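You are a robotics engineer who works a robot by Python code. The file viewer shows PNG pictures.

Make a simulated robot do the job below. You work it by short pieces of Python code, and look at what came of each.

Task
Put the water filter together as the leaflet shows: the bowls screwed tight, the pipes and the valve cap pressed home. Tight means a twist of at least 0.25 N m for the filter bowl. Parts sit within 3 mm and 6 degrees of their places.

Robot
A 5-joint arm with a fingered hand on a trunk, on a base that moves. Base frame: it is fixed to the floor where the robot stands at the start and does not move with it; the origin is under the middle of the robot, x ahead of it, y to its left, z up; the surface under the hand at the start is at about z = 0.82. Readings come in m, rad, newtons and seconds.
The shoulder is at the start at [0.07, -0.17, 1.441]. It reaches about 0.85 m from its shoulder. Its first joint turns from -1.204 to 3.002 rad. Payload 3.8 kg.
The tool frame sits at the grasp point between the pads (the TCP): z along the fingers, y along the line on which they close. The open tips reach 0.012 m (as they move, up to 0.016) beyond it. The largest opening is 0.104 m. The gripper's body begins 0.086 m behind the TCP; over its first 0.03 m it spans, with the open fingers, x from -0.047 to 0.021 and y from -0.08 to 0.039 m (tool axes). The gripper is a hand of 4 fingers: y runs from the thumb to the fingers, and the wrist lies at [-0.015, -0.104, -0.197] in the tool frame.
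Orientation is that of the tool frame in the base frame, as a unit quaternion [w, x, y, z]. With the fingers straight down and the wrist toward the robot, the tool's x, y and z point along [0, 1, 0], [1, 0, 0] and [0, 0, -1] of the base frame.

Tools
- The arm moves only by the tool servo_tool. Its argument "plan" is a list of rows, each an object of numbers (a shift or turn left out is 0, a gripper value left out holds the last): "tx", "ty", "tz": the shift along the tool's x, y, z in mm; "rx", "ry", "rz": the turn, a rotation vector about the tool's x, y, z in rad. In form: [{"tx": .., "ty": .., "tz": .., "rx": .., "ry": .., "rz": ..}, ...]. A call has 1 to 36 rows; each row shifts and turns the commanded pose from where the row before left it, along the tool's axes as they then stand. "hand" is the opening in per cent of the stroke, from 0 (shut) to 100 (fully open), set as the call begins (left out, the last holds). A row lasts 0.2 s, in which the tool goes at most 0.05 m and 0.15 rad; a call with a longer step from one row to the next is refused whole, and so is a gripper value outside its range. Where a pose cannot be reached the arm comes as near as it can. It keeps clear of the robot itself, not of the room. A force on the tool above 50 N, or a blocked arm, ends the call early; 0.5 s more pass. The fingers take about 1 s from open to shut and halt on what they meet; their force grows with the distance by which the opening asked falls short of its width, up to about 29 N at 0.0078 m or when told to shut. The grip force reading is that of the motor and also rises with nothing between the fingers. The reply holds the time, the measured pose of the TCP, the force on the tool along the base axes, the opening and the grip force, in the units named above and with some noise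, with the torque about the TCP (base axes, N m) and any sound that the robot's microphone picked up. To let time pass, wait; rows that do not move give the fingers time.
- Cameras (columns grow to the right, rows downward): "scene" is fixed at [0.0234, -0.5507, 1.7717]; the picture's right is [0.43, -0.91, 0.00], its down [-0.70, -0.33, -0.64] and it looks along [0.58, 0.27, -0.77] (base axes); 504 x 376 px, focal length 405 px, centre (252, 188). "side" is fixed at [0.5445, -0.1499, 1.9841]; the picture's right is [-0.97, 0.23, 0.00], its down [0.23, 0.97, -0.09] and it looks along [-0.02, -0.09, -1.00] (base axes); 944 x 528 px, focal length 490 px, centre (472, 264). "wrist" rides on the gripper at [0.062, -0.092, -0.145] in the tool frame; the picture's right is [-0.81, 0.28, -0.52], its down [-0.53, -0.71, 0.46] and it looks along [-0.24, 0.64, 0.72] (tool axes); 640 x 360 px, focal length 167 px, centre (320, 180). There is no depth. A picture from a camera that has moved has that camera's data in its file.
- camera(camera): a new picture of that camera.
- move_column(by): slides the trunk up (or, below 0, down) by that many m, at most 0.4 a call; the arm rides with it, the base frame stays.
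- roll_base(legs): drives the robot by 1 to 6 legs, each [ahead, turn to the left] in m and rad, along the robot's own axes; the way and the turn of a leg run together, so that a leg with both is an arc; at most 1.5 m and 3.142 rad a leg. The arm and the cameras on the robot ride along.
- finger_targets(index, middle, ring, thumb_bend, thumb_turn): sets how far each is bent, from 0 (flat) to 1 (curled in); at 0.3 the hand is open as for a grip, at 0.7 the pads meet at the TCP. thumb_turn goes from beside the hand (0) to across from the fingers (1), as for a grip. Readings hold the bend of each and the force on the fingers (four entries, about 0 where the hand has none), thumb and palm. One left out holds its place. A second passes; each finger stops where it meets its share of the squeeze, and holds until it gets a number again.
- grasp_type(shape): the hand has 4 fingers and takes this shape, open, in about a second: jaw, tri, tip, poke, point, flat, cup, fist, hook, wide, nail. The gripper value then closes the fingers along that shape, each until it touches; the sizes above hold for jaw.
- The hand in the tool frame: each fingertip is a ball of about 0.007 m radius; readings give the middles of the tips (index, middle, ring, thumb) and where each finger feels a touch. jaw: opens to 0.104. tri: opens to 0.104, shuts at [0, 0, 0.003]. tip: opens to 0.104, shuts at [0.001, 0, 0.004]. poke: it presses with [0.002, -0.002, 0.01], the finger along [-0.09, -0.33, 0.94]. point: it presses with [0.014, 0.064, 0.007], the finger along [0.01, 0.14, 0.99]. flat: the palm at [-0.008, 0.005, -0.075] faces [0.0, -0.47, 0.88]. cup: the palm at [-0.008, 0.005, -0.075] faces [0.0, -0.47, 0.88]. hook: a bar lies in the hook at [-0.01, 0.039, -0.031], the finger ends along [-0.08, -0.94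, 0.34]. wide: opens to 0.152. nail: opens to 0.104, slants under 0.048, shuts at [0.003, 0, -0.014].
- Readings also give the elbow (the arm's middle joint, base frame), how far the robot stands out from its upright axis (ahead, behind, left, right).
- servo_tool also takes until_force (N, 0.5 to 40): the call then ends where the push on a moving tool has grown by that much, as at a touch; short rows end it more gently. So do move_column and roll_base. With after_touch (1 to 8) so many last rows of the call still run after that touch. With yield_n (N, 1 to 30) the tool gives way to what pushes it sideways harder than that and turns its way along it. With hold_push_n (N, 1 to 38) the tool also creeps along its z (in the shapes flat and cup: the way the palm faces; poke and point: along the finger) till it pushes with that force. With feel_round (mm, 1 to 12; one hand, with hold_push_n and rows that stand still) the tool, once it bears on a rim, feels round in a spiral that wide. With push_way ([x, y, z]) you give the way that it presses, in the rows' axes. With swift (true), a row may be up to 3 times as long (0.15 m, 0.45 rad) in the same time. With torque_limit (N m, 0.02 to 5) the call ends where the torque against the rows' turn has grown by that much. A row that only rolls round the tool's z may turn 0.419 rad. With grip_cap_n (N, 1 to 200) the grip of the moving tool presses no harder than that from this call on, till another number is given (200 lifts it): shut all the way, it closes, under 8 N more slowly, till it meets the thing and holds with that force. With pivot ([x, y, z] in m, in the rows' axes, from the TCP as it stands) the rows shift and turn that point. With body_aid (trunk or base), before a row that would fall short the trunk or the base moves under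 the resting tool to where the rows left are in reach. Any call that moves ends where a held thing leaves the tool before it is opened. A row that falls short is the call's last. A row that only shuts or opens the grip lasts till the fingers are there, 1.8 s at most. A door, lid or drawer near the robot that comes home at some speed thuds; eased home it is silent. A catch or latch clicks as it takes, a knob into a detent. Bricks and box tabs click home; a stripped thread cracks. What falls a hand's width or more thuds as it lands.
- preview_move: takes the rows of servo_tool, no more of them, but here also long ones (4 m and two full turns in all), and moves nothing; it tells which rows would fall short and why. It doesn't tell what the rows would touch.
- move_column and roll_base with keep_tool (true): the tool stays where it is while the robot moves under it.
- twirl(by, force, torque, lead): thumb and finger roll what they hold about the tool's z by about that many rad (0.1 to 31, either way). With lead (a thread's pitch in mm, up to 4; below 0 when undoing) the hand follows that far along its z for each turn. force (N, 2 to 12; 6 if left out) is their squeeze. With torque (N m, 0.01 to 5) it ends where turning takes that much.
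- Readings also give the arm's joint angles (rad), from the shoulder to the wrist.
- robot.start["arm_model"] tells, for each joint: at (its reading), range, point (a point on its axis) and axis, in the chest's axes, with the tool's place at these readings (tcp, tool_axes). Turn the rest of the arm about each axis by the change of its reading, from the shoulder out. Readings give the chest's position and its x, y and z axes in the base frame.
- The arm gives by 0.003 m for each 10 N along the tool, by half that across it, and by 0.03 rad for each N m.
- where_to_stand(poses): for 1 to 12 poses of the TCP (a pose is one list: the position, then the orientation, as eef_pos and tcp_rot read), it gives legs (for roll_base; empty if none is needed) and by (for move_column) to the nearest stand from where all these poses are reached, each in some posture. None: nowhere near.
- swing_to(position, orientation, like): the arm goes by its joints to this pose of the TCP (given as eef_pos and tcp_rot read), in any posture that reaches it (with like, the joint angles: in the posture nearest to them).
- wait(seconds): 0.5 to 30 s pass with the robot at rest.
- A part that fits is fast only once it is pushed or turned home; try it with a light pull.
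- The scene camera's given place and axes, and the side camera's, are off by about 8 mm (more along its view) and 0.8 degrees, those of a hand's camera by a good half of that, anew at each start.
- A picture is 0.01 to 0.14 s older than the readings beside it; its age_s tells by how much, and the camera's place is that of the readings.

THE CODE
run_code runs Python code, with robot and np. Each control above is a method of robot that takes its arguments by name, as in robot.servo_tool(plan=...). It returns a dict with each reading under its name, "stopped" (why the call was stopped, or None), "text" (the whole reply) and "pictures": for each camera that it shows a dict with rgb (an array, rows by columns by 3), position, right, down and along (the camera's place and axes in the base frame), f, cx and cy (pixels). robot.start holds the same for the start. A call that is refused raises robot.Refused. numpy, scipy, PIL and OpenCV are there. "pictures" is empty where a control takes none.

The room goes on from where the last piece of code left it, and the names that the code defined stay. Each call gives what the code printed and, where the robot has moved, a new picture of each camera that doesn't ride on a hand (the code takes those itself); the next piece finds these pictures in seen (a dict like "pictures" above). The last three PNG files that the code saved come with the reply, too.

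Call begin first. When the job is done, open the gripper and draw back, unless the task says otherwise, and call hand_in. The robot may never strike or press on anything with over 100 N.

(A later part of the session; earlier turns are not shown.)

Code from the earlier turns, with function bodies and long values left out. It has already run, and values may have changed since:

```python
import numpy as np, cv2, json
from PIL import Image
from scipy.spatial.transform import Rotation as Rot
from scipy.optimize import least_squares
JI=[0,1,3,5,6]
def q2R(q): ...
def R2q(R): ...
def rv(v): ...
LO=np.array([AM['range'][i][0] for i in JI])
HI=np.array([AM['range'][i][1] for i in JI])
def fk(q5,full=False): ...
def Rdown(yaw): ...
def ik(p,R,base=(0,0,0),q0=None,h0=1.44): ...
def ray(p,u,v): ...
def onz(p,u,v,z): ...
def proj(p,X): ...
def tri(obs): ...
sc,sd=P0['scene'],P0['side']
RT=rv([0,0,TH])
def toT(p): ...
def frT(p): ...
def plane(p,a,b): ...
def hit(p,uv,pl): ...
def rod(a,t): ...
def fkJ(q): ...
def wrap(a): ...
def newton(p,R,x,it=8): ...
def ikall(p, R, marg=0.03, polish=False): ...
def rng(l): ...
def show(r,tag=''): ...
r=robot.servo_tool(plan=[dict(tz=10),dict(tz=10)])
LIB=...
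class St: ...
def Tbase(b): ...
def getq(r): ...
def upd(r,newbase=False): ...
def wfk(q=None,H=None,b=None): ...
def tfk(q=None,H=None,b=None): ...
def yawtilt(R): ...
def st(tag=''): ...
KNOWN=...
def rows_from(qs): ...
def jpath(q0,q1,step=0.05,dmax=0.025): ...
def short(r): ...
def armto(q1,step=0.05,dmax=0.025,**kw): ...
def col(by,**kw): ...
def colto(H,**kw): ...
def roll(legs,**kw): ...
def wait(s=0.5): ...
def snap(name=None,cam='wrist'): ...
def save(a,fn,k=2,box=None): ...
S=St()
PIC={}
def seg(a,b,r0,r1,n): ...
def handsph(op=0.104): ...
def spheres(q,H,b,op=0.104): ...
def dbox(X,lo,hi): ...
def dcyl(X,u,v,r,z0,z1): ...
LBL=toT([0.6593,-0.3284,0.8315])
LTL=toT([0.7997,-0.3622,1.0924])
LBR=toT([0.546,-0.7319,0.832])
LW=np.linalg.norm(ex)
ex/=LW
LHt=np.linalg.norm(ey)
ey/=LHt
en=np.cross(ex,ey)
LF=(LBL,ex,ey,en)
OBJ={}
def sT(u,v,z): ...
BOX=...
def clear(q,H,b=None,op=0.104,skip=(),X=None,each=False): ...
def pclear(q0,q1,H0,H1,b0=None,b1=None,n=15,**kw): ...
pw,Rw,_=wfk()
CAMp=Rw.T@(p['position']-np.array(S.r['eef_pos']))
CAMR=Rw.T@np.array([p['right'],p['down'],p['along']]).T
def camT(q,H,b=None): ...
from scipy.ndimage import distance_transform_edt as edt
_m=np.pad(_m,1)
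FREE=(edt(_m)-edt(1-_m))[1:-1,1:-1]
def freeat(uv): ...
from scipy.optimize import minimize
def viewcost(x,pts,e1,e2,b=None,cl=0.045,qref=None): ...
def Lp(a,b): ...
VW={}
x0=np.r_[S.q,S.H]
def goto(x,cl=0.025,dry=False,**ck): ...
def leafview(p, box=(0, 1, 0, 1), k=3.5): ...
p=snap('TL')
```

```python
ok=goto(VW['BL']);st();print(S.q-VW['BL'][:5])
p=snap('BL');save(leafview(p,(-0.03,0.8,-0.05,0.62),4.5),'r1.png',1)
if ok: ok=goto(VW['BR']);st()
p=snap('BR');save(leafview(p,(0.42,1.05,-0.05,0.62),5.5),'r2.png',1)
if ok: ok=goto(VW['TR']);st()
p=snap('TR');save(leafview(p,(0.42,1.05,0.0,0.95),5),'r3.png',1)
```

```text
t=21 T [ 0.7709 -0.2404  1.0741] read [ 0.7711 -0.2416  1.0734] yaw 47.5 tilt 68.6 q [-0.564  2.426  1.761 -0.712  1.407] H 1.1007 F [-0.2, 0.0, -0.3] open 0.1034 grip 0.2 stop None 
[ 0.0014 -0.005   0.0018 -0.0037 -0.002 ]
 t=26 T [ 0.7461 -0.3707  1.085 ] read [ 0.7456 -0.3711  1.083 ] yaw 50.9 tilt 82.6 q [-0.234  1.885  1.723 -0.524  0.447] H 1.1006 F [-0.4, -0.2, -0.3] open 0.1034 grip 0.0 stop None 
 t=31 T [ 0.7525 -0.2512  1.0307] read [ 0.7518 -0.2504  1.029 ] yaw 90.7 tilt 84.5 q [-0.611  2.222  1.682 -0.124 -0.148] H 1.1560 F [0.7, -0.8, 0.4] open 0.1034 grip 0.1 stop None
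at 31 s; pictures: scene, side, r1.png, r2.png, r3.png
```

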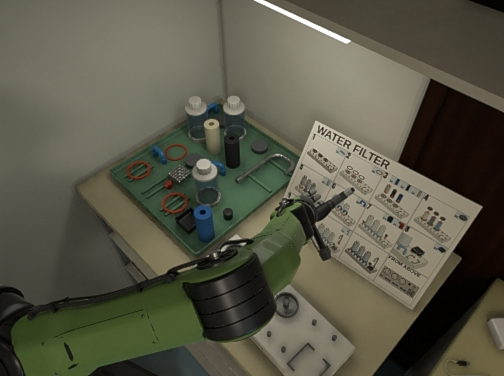

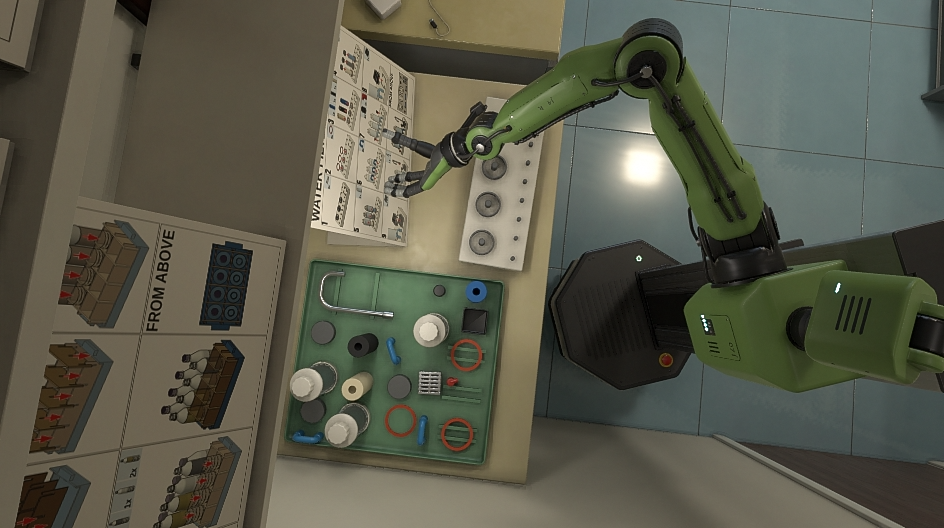

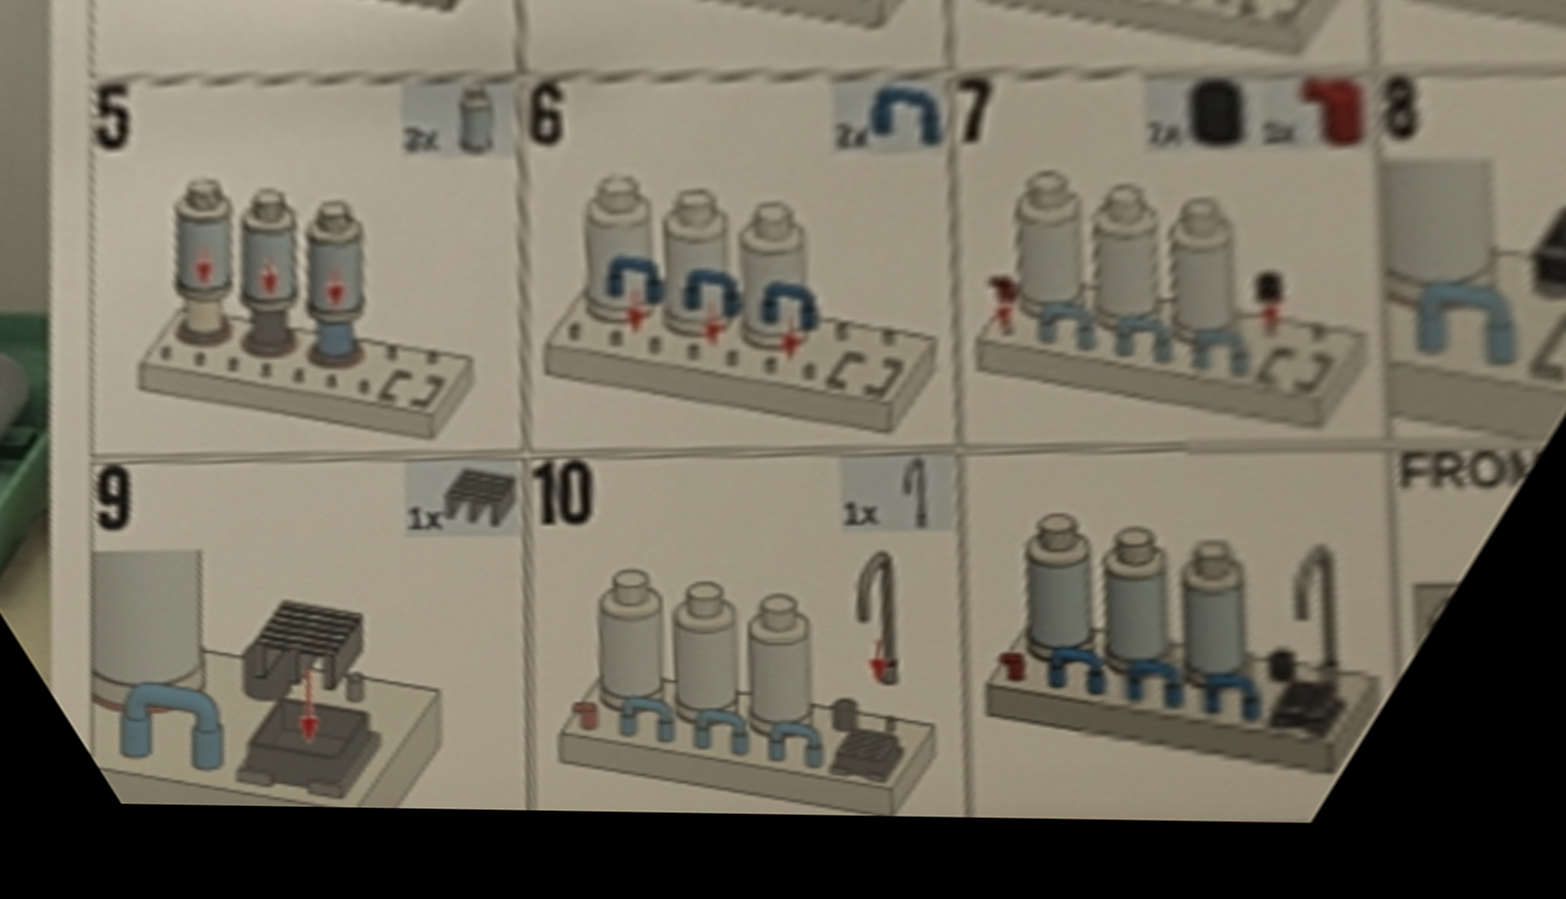

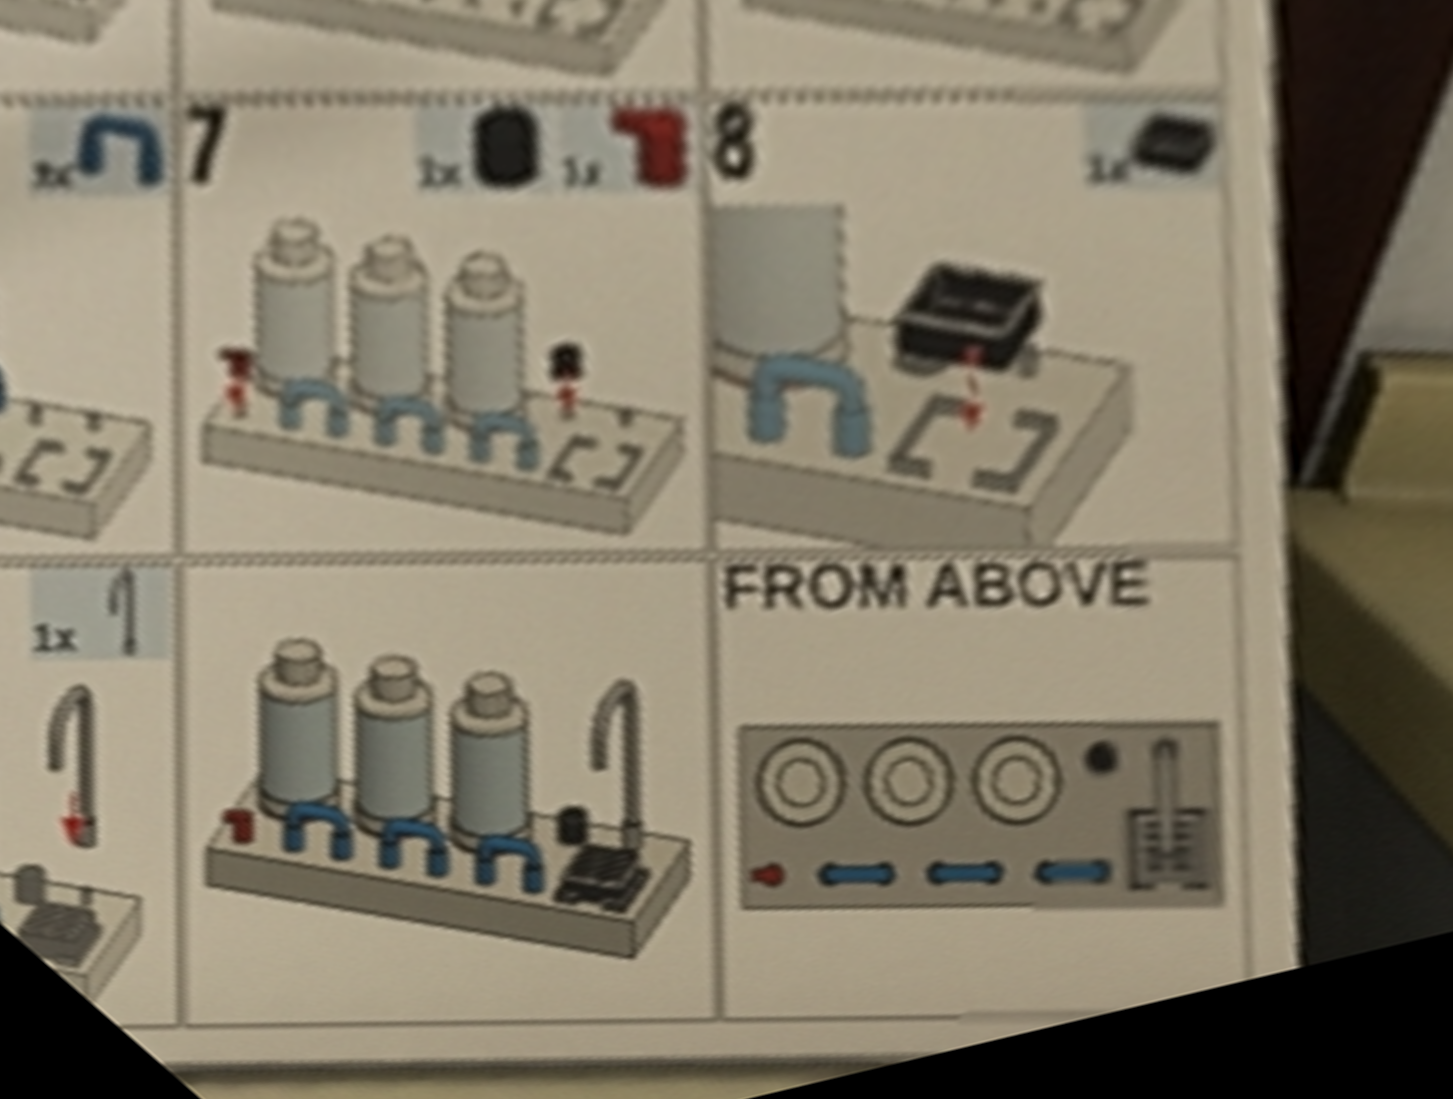

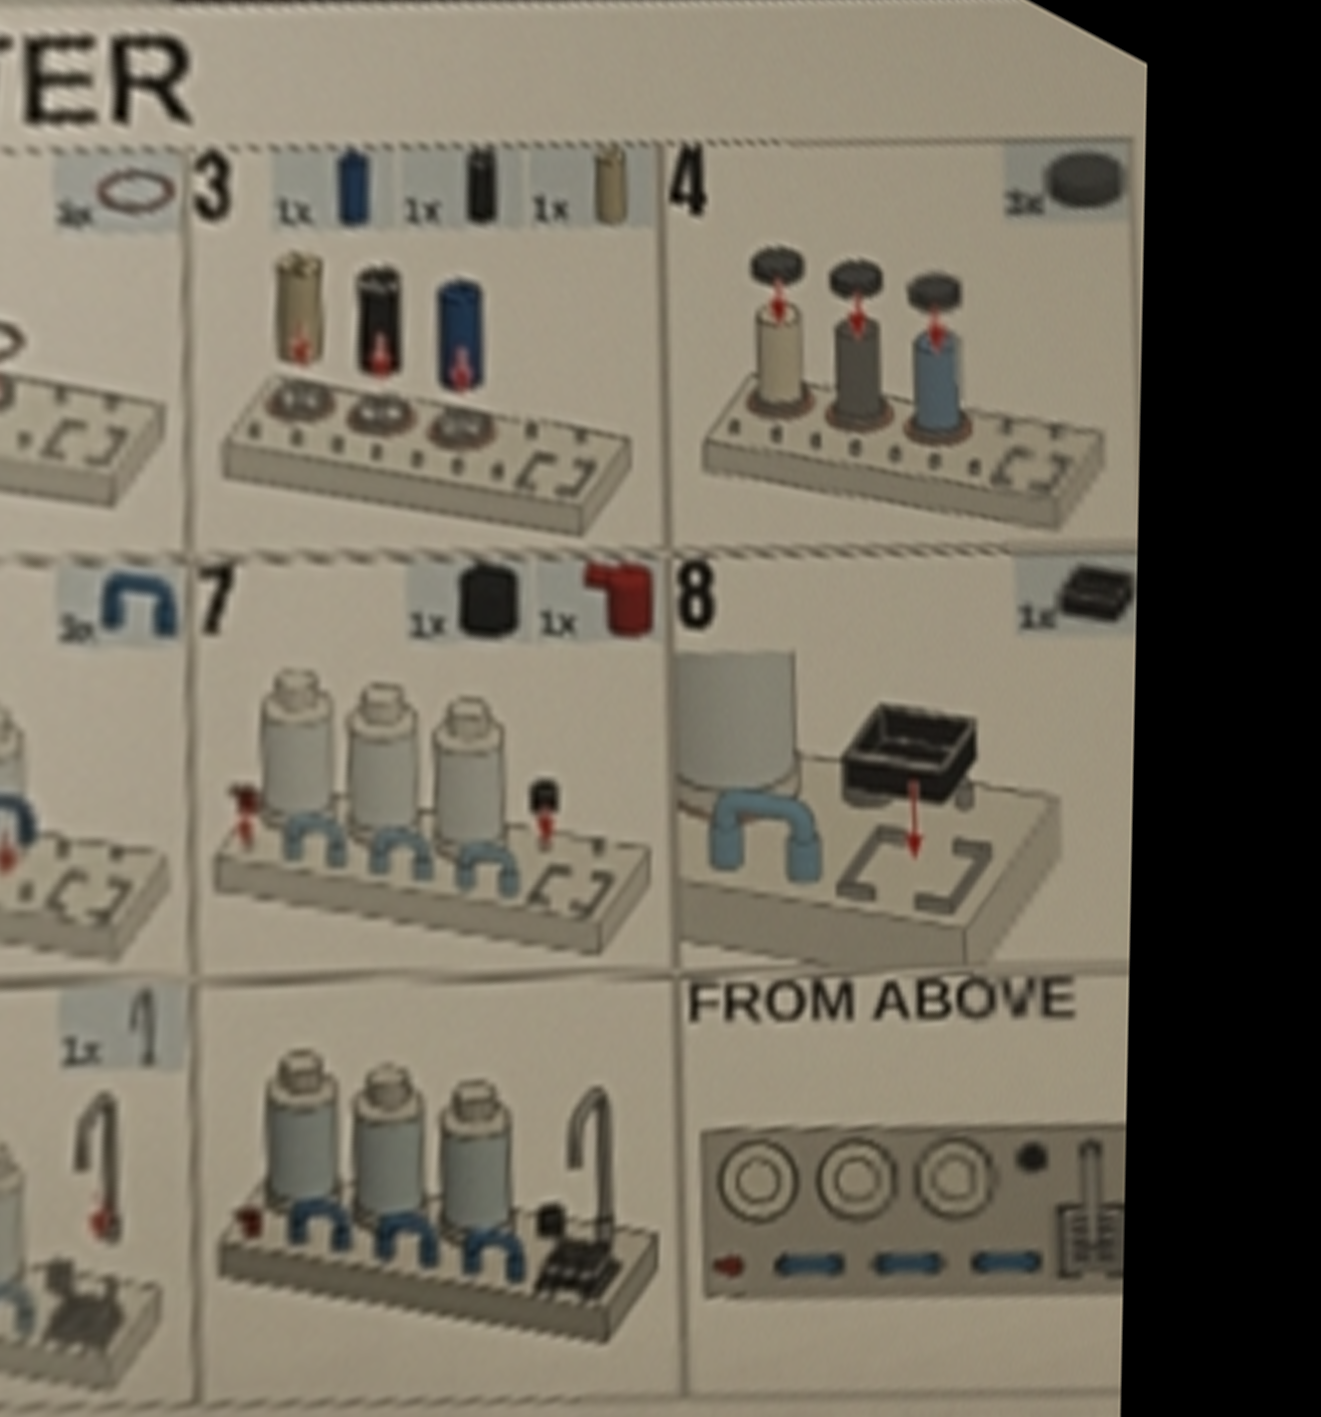

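```python
for x in S.all:
    q=getq(x);p,R=fkJ(q)[:2];Ht_=x['trunk travel left (down, up)']
    e=np.array(x['eef_pos'])-p
    print(x['time_s'],Ht_,x['chest position'],e,Rot.from_matrix(q2R(x['tcp_rot'])@R.T).as_rotvec(),x['robot x, y, heading'],x['chest axes'][0],x['chest axes'][1])
for n in ['w0','TL','BL','BR','TR']:
    p=PIC[n];r=p['r'];Rw=q2R(r['tcp_rot']);print(n,Rw.T@(p['position']-np.array(r['eef_pos'])),Rot.from_matrix((Rw.T@np.array([p['right'],p['down'],p['along']]).T)@CAMR.T).as_rotvec(), wfk(p['q'],p['H'],(0,0,0))[1].T@(p['position']-wfk(p['q'],p['H'],(0,0,0))[0]))
```

```text
0.0 [-0.894, 0.046] [-0.0008, 0.0004, 1.4416] [ 0.0013 -0.0007  1.4411] [-0.      0.     -0.0001] [-0.0012, -0.0019, 0.002] [1.0, 0.0, 0.0] [0.0, 1.0, 0.0003]
4.2 [-0.894, 0.046] [0.0003, -0.0003, 1.4415] [-0.0002  0.0001  1.4423] [-0.      0.     -0.0001] [-0.0012, -0.0019, 0.002] [1.0, 0.0, 0.0001] [0.0, 1.0, 0.0003]
9.9 [-0.894, 0.046] [0.0005, -0.0009, 1.4414] [ 0.0002 -0.0011  1.4396] [-0.0002 -0.0011 -0.0023] [-0.0012, -0.0019, 0.002] [1.0, 0.0, -0.0001] [0.0, 1.0, 0.0003]
12.4 [-0.722, 0.218] [-0.0006, -0.0003, 1.272] [ 0.0001 -0.0012  1.2712] [-0.0015  0.0014  0.0008] [-0.0012, -0.0019, 0.002] [1.0, 0.0, -0.0001] [0.0, 1.0, -0.0001]
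18.3 [-0.722, 0.218] [-0.0007, -0.0003, 1.2719] [ 0.0009 -0.001   1.2703] [-0.002  -0.0001 -0.0005] [-0.0012, -0.0019, 0.002] [1.0, 0.0, 0.0] [0.0, 1.0, -0.0001]
20.8 [-0.55, 0.39] [0.0002, -0.0008, 1.1007] [-0.0001 -0.0018  1.1   ] [-0.0014 -0.0008 -0.0005] [-0.0012, -0.0019, 0.002] [1.0, 0.0, 0.0] [0.0, 1.0, 0.0]
25.4 [-0.55, 0.39] [0.0002, -0.001, 1.1006] [-0.0005 -0.001   1.0991] [-0.0022 -0.0004  0.0023] [-0.0012, -0.0019, 0.002] [1.0, 0.0, 0.0] [0.0, 1.0, 0.0002]
25.8 [-0.549, 0.391] [0.0002, -0.001, 1.1006] [-0.0006 -0.001   1.0986] [ 0.0017  0.0006 -0.0009] [-0.0012, -0.0019, 0.002] [1.0, 0.0, 0.0] [0.0, 1.0, 0.0002]
27.0 [-0.6, 0.34] [0.0003, -0.0004, 1.1458] [ 0.0008 -0.0006  1.1443] [-0.0004 -0.      0.0002] [-0.0012, -0.0019, 0.002] [1.0, 0.0, -0.0001] [0.0, 1.0, 0.0006]
30.3 [-0.6, 0.34] [0.0001, -0.0003, 1.1463] [-0.0001 -0.0013  1.1463] [ 0.0013 -0.0003 -0.0017] [-0.0012, -0.0019, 0.002] [1.0, 0.0, 0.0001] [0.0, 1.0, 0.0005]
31.1 [-0.606, 0.334] [-0.0, -0.0012, 1.156] [-0.0004  0.0004  1.1543] [-0.0018  0.0004  0.0007] [-0.0012, -0.0019, 0.002] [1.0, 0.0, -0.0001] [0.0, 1.0, 0.0001]
w0 [ 0.0616 -0.0901 -0.1453] [-0.      0.     -0.0001] [ 0.0618 -0.0903 -0.1461]
TL [ 0.0634 -0.092  -0.1456] [-0.0009  0.0024  0.0021] [ 0.0625 -0.0914 -0.1447]
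BL [ 0.0622 -0.0911 -0.1455] [0.0002 0.0024 0.0019] [ 0.0623 -0.0922 -0.1438]
BR [ 0.0611 -0.0907 -0.1447] [-0.0017  0.0005  0.0026] [ 0.0629 -0.0916 -0.1441]
TR [ 0.062  -0.0923 -0.1425] [-0.0012 -0.      0.0035] [ 0.0628 -0.0908 -0.1428]
at 31 s; pictures: none, as the robot has not moved
```

```python
def gray(p): return cv2.cvtColor(p['rgb'],cv2.COLOR_RGB2GRAY)
p0=snap();g0=gray(p0)
m=np.zeros_like(g0);m[130:340,20:260]=255
f0=cv2.goodFeaturesToTrack(g0,150,0.05,6,mask=m)
def hitL(p,uv):
    return np.array([hit(p,x,(frT(LF[3]),frT(LF[0]))) for x in uv])
X0=hitL(p0,f0[:,0])
def dcam():
    p=snap();f1,s,e=cv2.calcOpticalFlowPyrLK(g0,gray(p),f0,None,winSize=(21,21),maxLevel=3)
    def f(d): return (proj(p0,X0-np.array([0,0,d[0]]))-f1[:,0]).ravel()
    s=least_squares(f,[0.],loss='soft_l1',f_scale=0.3,x_scale=1e-3);return s.x[0]*1000,np.median(np.abs(s.fun))
H0=S.H;e0=S.r['eef_pos'][2];cum=0
for d in [2,2,2,2,2,-2,-2,-2,-2,-2,1,1,1,20,-20,-3]:
    r=col(d/1000);cum+=d
    print(cum,r['time_s'],r['trunk travel left (down, up)'],'chest %.1f eef %.1f'%((S.H-H0)*1000,(r['eef_pos'][2]-e0)*1000),'img %.2f %.2f'%dcam(),S.q)
r=wait(2);print('chest %.1f'%((S.H-H0)*1000),dcam())
print(r['text'])
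```

```text
2 31.6 [-0.608, 0.332] chest -0.3 eef 2.3 img 0.45 0.12 [-0.607  2.22   1.681 -0.12  -0.15 ]
4 32.3 [-0.61, 0.33] chest 2.8 eef 3.8 img 2.97 0.18 [-0.611  2.222  1.681 -0.124 -0.148]
6 32.9 [-0.612, 0.328] chest 2.7 eef 6.7 img 4.27 0.14 [-0.606  2.22   1.681 -0.12  -0.15 ]
8 33.5 [-0.614, 0.326] chest 6.2 eef 8.0 img 7.05 0.06 [-0.611  2.222  1.681 -0.124 -0.147]
10 34.2 [-0.616, 0.324] chest 6.1 eef 10.4 img 8.78 0.41 [-0.606  2.222  1.681 -0.12  -0.148]
8 34.9 [-0.614, 0.326] chest 6.1 eef 7.7 img 7.25 0.19 [-0.611  2.224  1.681 -0.122 -0.147]
6 35.6 [-0.612, 0.328] chest 6.1 eef 6.5 img 4.65 0.20 [-0.614  2.224  1.682 -0.126 -0.147]
4 36.1 [-0.61, 0.33] chest 3.9 eef 4.0 img 2.72 0.36 [-0.613  2.222  1.681 -0.124 -0.147]
2 36.9 [-0.608, 0.332] chest 2.0 eef 0.8 img 1.20 0.45 [-0.613  2.225  1.681 -0.126 -0.145]
0 37.5 [-0.606, 0.334] chest -1.9 eef 0.7 img -1.38 0.06 [-0.611  2.224  1.681 -0.122 -0.147]
1 38.0 [-0.607, 0.333] chest -1.8 eef 1.2 img -0.50 0.10 [-0.609  2.222  1.681 -0.12  -0.147]
2 38.7 [-0.608, 0.332] chest -1.8 eef 2.5 img 0.54 0.33 [-0.606  2.222  1.681 -0.12  -0.147]
3 39.1 [-0.609, 0.331] chest -1.9 eef 2.4 img 1.11 0.57 [-0.606  2.222  1.682 -0.12  -0.147]
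23 40.1 [-0.629, 0.311] chest 19.7 eef 21.5 img 19.99 0.43 [-0.606  2.22   1.682 -0.122 -0.148]
3 41.1 [-0.609, 0.331] chest 1.9 eef 2.9 img 2.89 0.11 [-0.607  2.22   1.682 -0.124 -0.15 ]
0 41.7 [-0.606, 0.334] chest -1.6 eef -0.1 img -1.16 0.40 [-0.609  2.22   1.681 -0.122 -0.15 ]
chest -1.5 (np.float64(-0.8333011986281926), np.float64(0.33454344684662374))
time_s: 43.7
eef_pos: [0.6352, -0.4766, 1.0292]
tcp_rot: [0.514, -0.189, 0.715, -0.434]
ft_force: [0.4, -0.2, -0.5]
mean force: [0.03, 0.07, 0.07]
torque: [0.01, 0.0, 0.02]
opening: 0.1034
gripper_force: 0.1
shape: jaw
bend: [0.3, 0.3, 0.3, 0.3, 0.97]
finger forces: [0.1, 0.1, 0.0, 0.1, 0.0, 0.0]
fingertips: [[0.0054, 0.0585, 0.0034], [-0.0112, 0.0591, 0.0043], [-0.0277, 0.0588, 0.0], [0.0003, -0.058, 0.0021]]
joint angles: [-0.609, 2.22, 0.0, 1.681, 0.0, -0.122, -0.15]
elbow: [0.2105, -0.4404, 1.3062]
trunk travel left (down, up): [-0.606, 0.334]
robot x, y, heading: [-0.0012, -0.0019, 0.002]
stands out: [0.667, 0.272, 0.309, 0.528]
chest position: [0.0006, -0.001, 1.1545]
chest axes: [[1.0, 0.0, 0.0], [0.0, 1.0, 0.0003], [0.0, -0.0003, 1.0]]
at 44 s; pictures: scene, side
```

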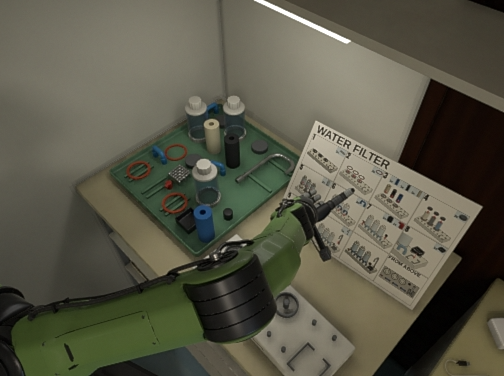

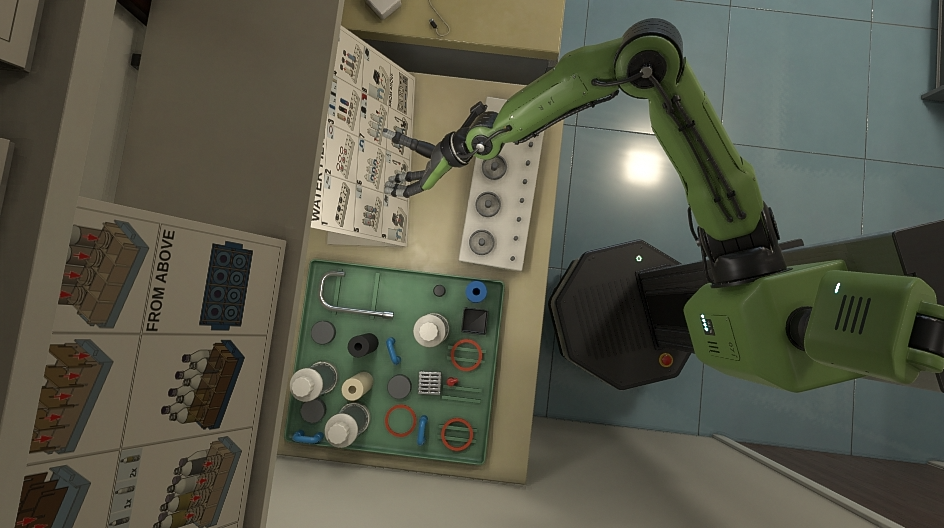

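```python
LIB2=r'''
WROT=0.2
def project(p,R,q,H,it=4,w=WROT):
    q=np.array(q,float);W=np.r_[1,1,1,w,w,w]
    for _ in range(it):
        pp,RR,J,_P=fkJ(q);e=np.r_[p-pp-[0,0,H],Rot.from_matrix(R@RR.T).as_rotvec()]
        A=J[:,:5]*W[:,None];q+=np.linalg.solve(A.T@A+1e-7*np.eye(5),A.T@(e*W))
    return q
def upd(r,newbase=False,qc=None,dH=0.,gain=0.3):
    if 'joint angles' not in r: return r
    S.r=r;S.qm=getq(r)
    Ht_=1.487-r['trunk travel left (down, up)'][1];S.H=S.H+dH
    if abs(S.H-Ht_)>0.00075: S.H=Ht_ if abs(S.H-Ht_)>0.0015 else Ht_+np.sign(S.H-Ht_)*0.0005
    if newbase: S.log=[]
    S.log.append(r);S.all.append(r)
    hs=[np.arctan2(x['chest axes'][0][1],x['chest axes'][0][0]) for x in S.log]
    th=np.angle(np.mean(np.exp(1j*np.array(hs))))
    Rb=rv([0,0,th]);ps=[];seen_=set()
    for x in S.log[-40:]:
        k=tuple(np.round(x['chest position'][:2],3))
        if k not in seen_: seen_.add(k);ps.append(np.array(x['chest position'][:2]))
        k=tuple(np.round(x['eef_pos'],3))
        if k not in seen_: seen_.add(k);ps.append((np.array(x['eef_pos'])-Rb@fkJ(getq(x))[0])[:2])
    S.b=np.r_[np.mean(ps,0),th]
    pm,Rm=fkJ(S.qm)[:2];pm=pm+[0,0,r['chest position'][2]]
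    pe=Rb.T@(np.array(r['eef_pos'])-[S.b[0],S.b[1],0]);Re=Rb.T@q2R(r['tcp_rot'])
    Ra=rv(0.5*Rot.from_matrix(Re@Rm.T).as_rotvec())@Rm
    qe=project((pm+pe)/2,Ra,S.qm,S.H)
    if qc is None: qc=S.q
    if r['stopped'] or short(r) or np.abs(qe-qc).max()>0.03: S.q=qe
    else: S.q=np.array(qc)+gain*(qe-qc)
    return r
def armto(q1,step=0.05,dmax=0.025,**kw):
    q1=np.array(q1[:5],float);ns=0
    for k in range(14):
        qs=jpath(S.q,q1,step,dmax);last=len(qs)<=35
        rows=rows_from(qs[:35])
        if last: rows=rows+[{}]
        r=upd(robot.servo_tool(plan=rows,**kw),qc=qs[:35][-1])
        if r['stopped']: st('STOP');return False
        if short(r):
            st('SHORT');step*=0.7;ns+=1
            if ns>2: return False
        elif last: return True
    return False
def col(by,**kw):
    while abs(by)>1e-5:
        d=float(np.clip(by,-0.4,0.4));r=upd(robot.move_column(by=d,**kw),dH=d,gain=0.1);by-=d
        if r['stopped']: return r
    return S.r
def wait(s=0.5): return upd(robot.wait(seconds=s),gain=0.0)
'''
exec(LIB2)
S.H=1.153;upd(S.r,gain=1.0);st()
# candidate views over the plate
PC=np.array([0.515,-0.27,0.86])
def planeview_cost(x,pts,b=None,cl=0.05,qref=None,dirw=None):
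    c=viewcost(x,pts,np.array([1.,0,0]),np.array([0,1.,0]),b,cl,qref);return c
rs=np.random.RandomState(1);VS=[]
pts=np.array([[0.46,-0.08,0.86],[0.59,-0.09,0.86],[0.44,-0.46,0.86],[0.57,-0.46,0.86],[0.52,-0.27,0.86],[0.555,-0.2,0.86]])
for i in range(6000):
    x=np.r_[rs.uniform([-1.05,0.6,0.8,-1.3,0.0],[0.2,2.4,2.4,1.3,2.9]),rs.uniform(1.15,1.47)]
    c=camT(x[:5],x[5]);z=(pts-c['position'])@c['along']
    if z.min()<0.05: continue
    f=freeat(proj(c,pts))
    d=np.linalg.norm(pts-c['position'],axis=1).mean()
    if (f>3).sum()>=5 and d<0.33 and clear(x[:5],x[5])[0]>0.05: VS.append((x,d,c))
print(len(VS))
for x,d,c in VS: print(x,round(d,2),c['position'],np.round(yawtilt(tfk(x[:5],x[5])[1])))
```

```text
t=44 T [ 0.7531 -0.2516  1.0295] read [ 0.7532 -0.2517  1.0292] yaw 90.6 tilt 84.6 q [-0.6072  2.2199  1.6797 -0.1195 -0.15  ] H 1.1530 F [0.4, -0.2, -0.5] open 0.1034 grip 0.1 stop None ['mean force: [0.03, 0.07, 0.07]']
10
[-0.8603  1.7504  1.7051 -0.0815  1.2413  1.3418] 0.29 [ 0.4305 -0.316   1.0709] [43. 16.]
[-0.6101  0.9112  2.0218 -0.6434  0.213   1.4277] 0.32 [ 0.3188 -0.2346  1.05  ] [43. 34.]
[-0.6955  1.4659  2.0429 -0.7103  0.2186  1.3654] 0.3 [ 0.383  -0.3065  1.0648] [57. 55.]
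[-0.6244  1.2527  2.1874 -0.9891  0.7096  1.3568] 0.3 [ 0.3589 -0.2219  1.058 ] [28. 35.]
[-0.9095  1.5824  1.4887  0.3356  0.9009  1.3782] 0.33 [ 0.3832 -0.4038  1.0688] [58. 13.]
[-1.0359  2.1626  1.746   0.0884  0.7693  1.3829] 0.32 [ 0.4487 -0.3051  1.1274] [91. 29.]
[-0.9565  1.8468  2.2755 -0.854   0.6716  1.3435] 0.33 [ 0.3264 -0.2475  1.067 ] [62. 45.]
[-0.4813  1.0019  1.1169  0.3931  0.205   1.4638] 0.33 [ 0.3623 -0.4553  1.0188] [52. 42.]
[-0.6824  1.6058  1.2968  0.785   0.2711  1.3052] 0.31 [ 0.4634 -0.4692  1.0426] [95. 42.]
[-0.5219  1.4308  1.0747  0.8725  0.9872  1.2841] 0.32 [ 0.437  -0.4767  1.036 ] [55. 30.]
at 44 s; pictures: none, as the robot has not moved
```

```python
def ikT(pT,R_T,b=None,near=None,marg=0.03):
    b=S.b if b is None else b;Rb,tb=Tbase(b)
    L=ikall(Rb.T@(frT(pT)-tb),Rb.T@RT@R_T,marg,True)
    ref=S.q if near is None else np.array(near[:5])
    return sorted(L,key=lambda x:np.abs(x[:5]-ref).sum())
def Rd(deg): return Rdown(np.radians(deg))
views=[VS[i][0] for i in (8,9,4,0,5,2,3)]
for pT,yw in [((0.55,-0.29,0.93),30),((0.55,-0.29,0.93),70),((0.56,-0.40,0.93),0),((0.60,-0.36,0.94),40)]:
    L=ikT(pT,Rd(yw));print(pT,yw,L[:1])
    if L: views.append(L[0])
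for i,x in enumerate(views):
    if not goto(x): break
    wait(0.5);st(i);snap('c%d'%i)
ims=[PIC['c%d'%i]['rgb'] for i in range(len(views))]
while len(ims)%3: ims.append(ims[0]*0)
save(np.vstack([np.hstack(ims[i:i+3]) for i in range(0,len(ims),3)]),'m.png',1)
```

```text
(0.55, -0.29, 0.93) 30 [array([-0.9022,  1.832 ,  1.7236, -0.0271,  1.6716,  1.3215])]
(0.55, -0.29, 0.93) 70 [array([-0.9143,  1.9558,  1.4637,  0.6412,  1.2217,  1.2797])]
(0.56, -0.4, 0.93) 0 [array([-0.9871,  1.7601,  1.5522, -0.1759,  2.0234,  1.3489])]
(0.6, -0.36, 0.94) 40 [array([-0.8849,  1.888 ,  1.3325,  0.4738,  1.5902,  1.2817])]
0 t=51 T [ 0.5973 -0.364   0.98  ] read [ 0.596  -0.3647  0.979 ] yaw 95.1 tilt 42.3 q [-0.6827  1.6042  1.2966  0.7846  0.2692] H 1.3052 F [0.5, 0.5, -0.2] open 0.1035 grip 0.0 stop None ['mean force: [-0.09, -0.09, -0.18]']
1 t=56 T [ 0.5943 -0.42    0.9646] read [ 0.5939 -0.4199  0.9652] yaw 54.9 tilt 30.2 q [-0.5233  1.4316  1.0762  0.871   0.9869] H 1.2841 F [0.0, -0.7, -0.3] open 0.1035 grip 0.0 stop None ['mean force: [-0.23, 0.02, 0.03]']
2 t=61 T [ 0.5116 -0.3748  0.9436] read [ 0.512  -0.3749  0.944 ] yaw 58.1 tilt 13.4 q [-0.9096  1.5835  1.4885  0.3366  0.9021] H 1.3782 F [-0.5, -0.3, 0.0] open 0.1035 grip 0.0 stop None ['mean force: [0.07, -0.08, 0.0]']
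3 t=65 T [ 0.5649 -0.326   0.9493] read [ 0.5655 -0.3256  0.95  ] yaw 43.3 tilt 16.3 q [-0.8599  1.7504  1.7063 -0.0821  1.2407] H 1.3418 F [0.4, 0.8, -0.3] open 0.1035 grip 0.1 stop None ['mean force: [0.23, -0.3, 0.15]']
4 t=70 T [ 0.5572 -0.2561  0.9905] read [ 0.5572 -0.2564  0.9905] yaw 91.4 tilt 28.6 q [-1.0344  2.1604  1.7466  0.0885  0.7671] H 1.3829 F [-0.4, 0.2, 0.4] open 0.1035 grip 0.1 stop None ['mean force: [0.12, 0.28, 0.16]']
5 t=76 T [ 0.5515 -0.3277  1.0008] read [ 0.5515 -0.3282  1.0021] yaw 57.1 tilt 55.3 q [-0.6956  1.4649  2.0431 -0.7105  0.2164] H 1.3654 F [0.2, 0.5, 0.1] open 0.1035 grip 0.0 stop None ['mean force: [-0.02, -0.12, -0.15]']
6 t=79 T [ 0.5031 -0.2963  0.9767] read [ 0.5037 -0.2959  0.9762] yaw 27.9 tilt 34.8 q [-0.6246  1.2535  2.188  -0.9899  0.7104] H 1.3568 F [-0.4, 0.5, 0.7] open 0.1035 grip 0.0 stop None ['mean force: [-0.04, -0.24, 0.24]']
7 t=86 T [ 0.5497 -0.2898  0.93  ] read [ 0.5493 -0.2893  0.9292] yaw 30.0 tilt 0.1 q [-0.9032  1.8337  1.7241 -0.0285  1.6736] H 1.3215 F [-0.2, -0.7, -0.1] open 0.1035 grip 0.1 stop None ['mean force: [0.17, 0.05, -0.22]']
8 t=91 T [ 0.5497 -0.2897  0.9303] read [ 0.5497 -0.2895  0.9302] yaw 70.0 tilt 0.1 q [-0.9134  1.9552  1.4638  0.6421  1.2215] H 1.2797 F [-0.4, 0.3, -0.4] open 0.1035 grip 0.0 stop None ['mean force: [0.07, 0.18, -0.21]']
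9 t=97 T [ 0.5598 -0.3999  0.93  ] read [ 0.5595 -0.3998  0.9307] yaw -0.0 tilt 0.1 q [-0.988   1.7613  1.5514 -0.1747  2.0254] H 1.3489 F [1.1, 0.2, -0.1] open 0.1035 grip 0.0 stop None ['mean force: [-0.2, 0.37, 0.14]']
10 t=102 T [ 0.5992 -0.3597  0.9396] read [ 0.5991 -0.3583  0.9397] yaw 40.0 tilt 0.1 q [-0.8849  1.887   1.3336  0.4734  1.5905] H 1.2817 F [-0.1, 1.4, -0.4] open 0.1035 grip 0.1 stop None ['mean force: [0.0, 0.09, -0.18]']
at 102 s; pictures: scene, side, m.png
```

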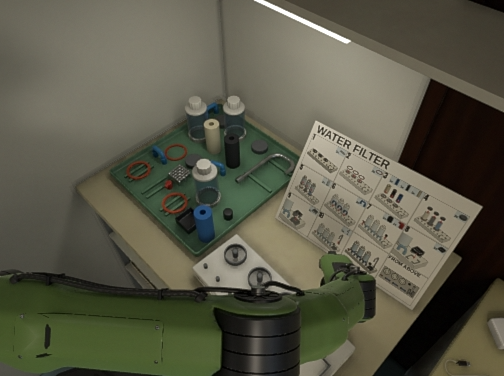

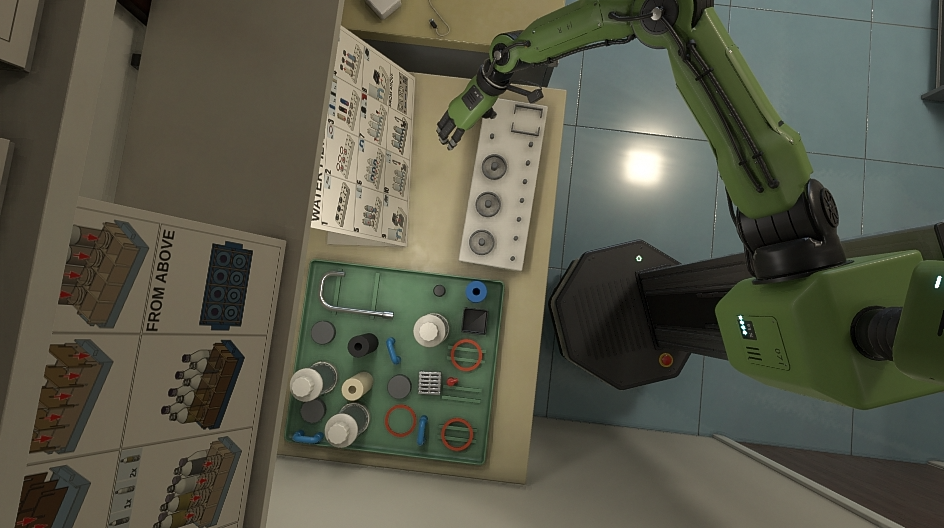

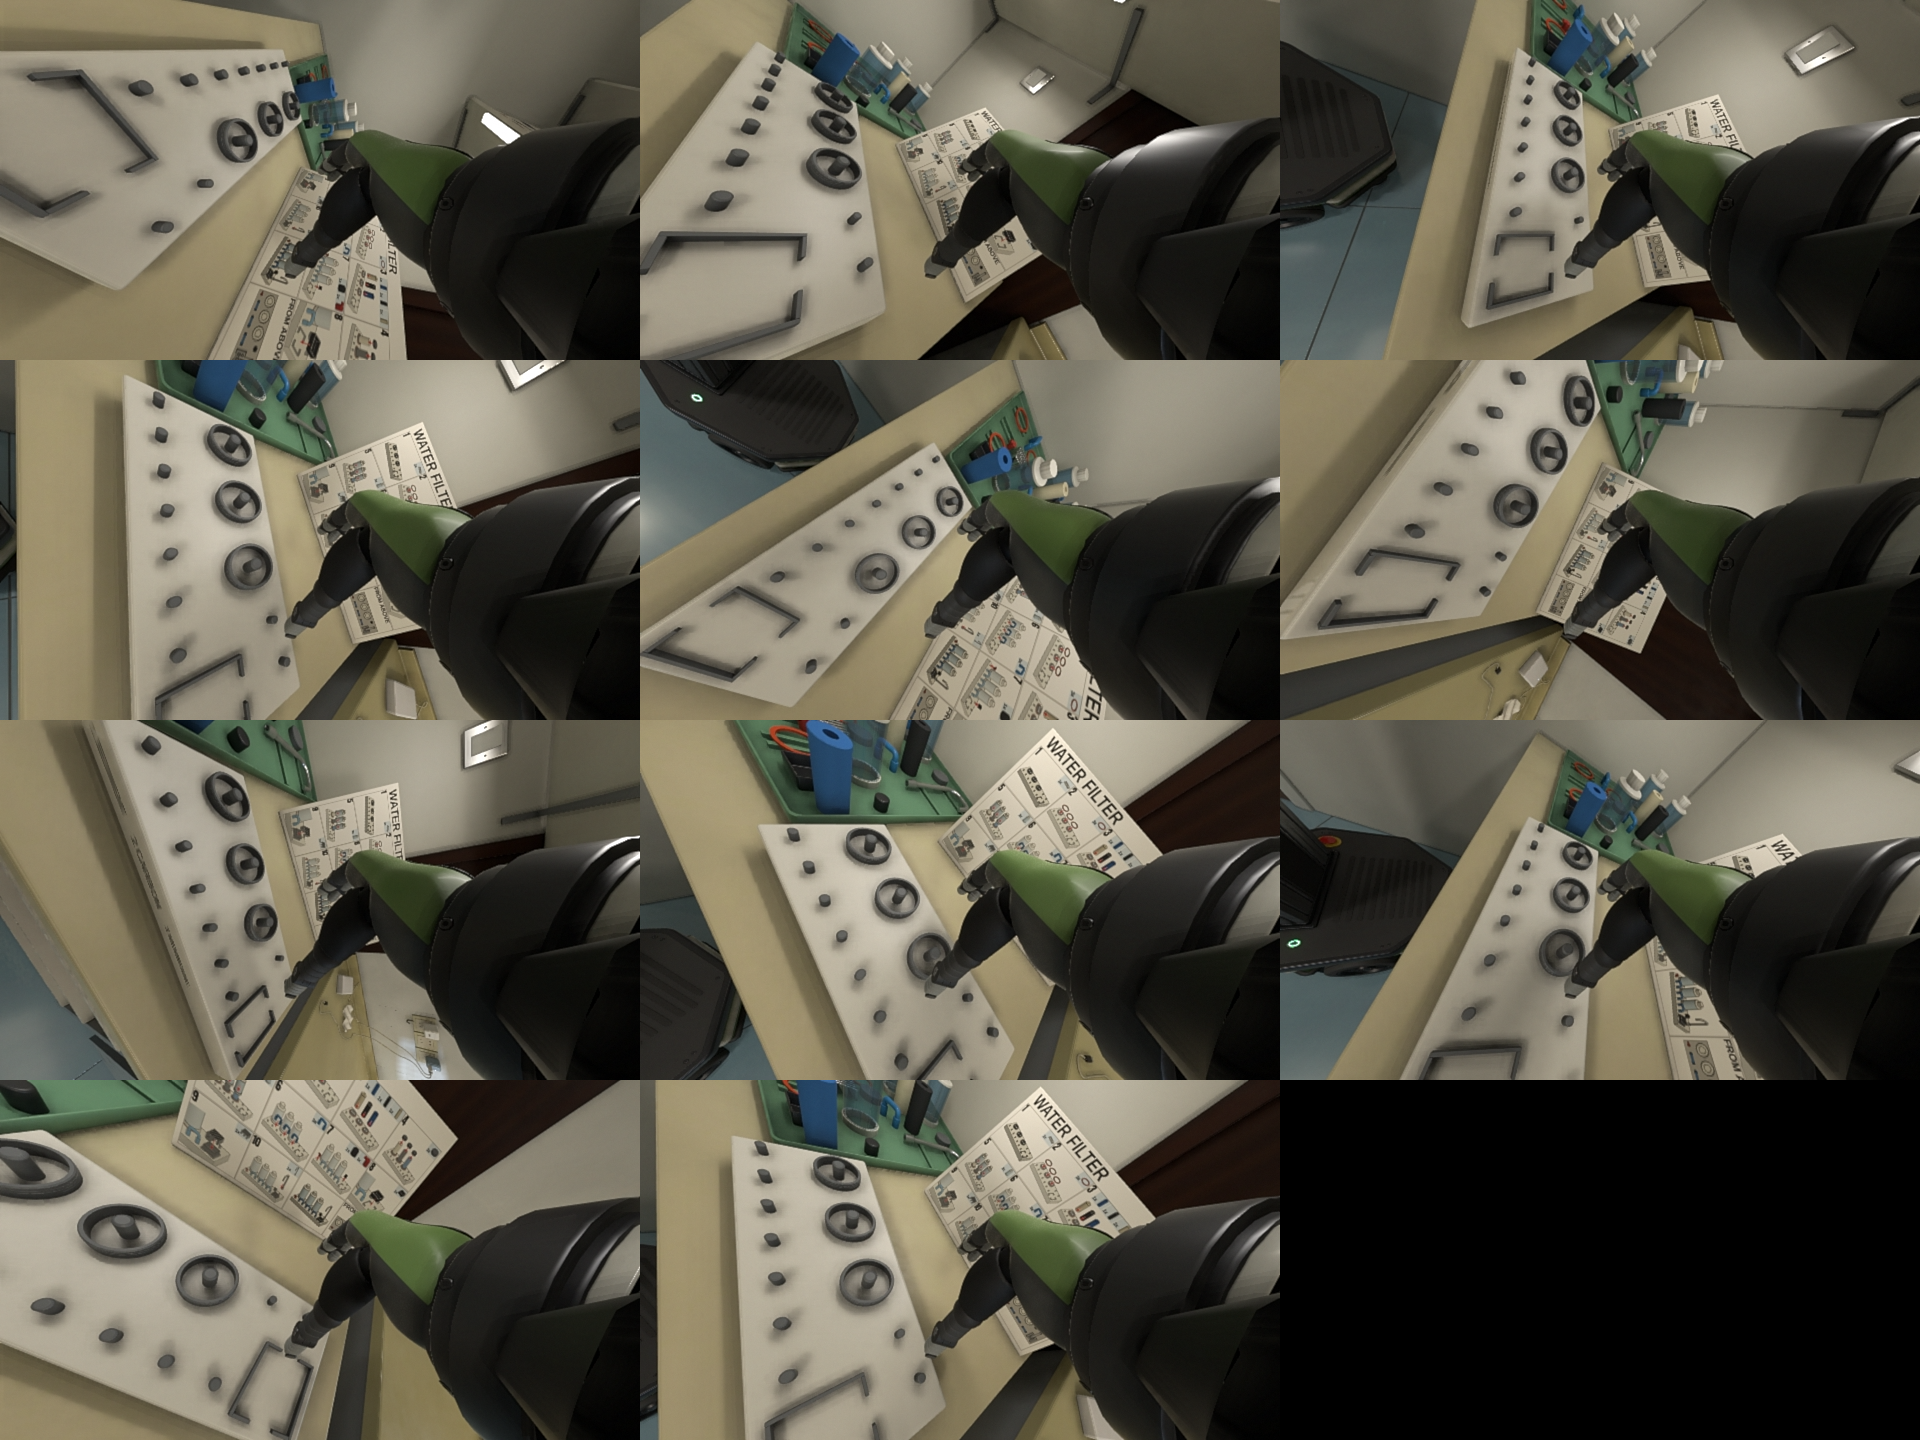

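```python
save(PIC['c9'],'a.png',5,(0,40,330,360))
save(PIC['c1'],'b.png',5,(0,40,300,360))
save(seen['side'],'c.png',7,(450,90,560,280))
```

```text
at 102 s; pictures: a.png, b.png, c.png
```

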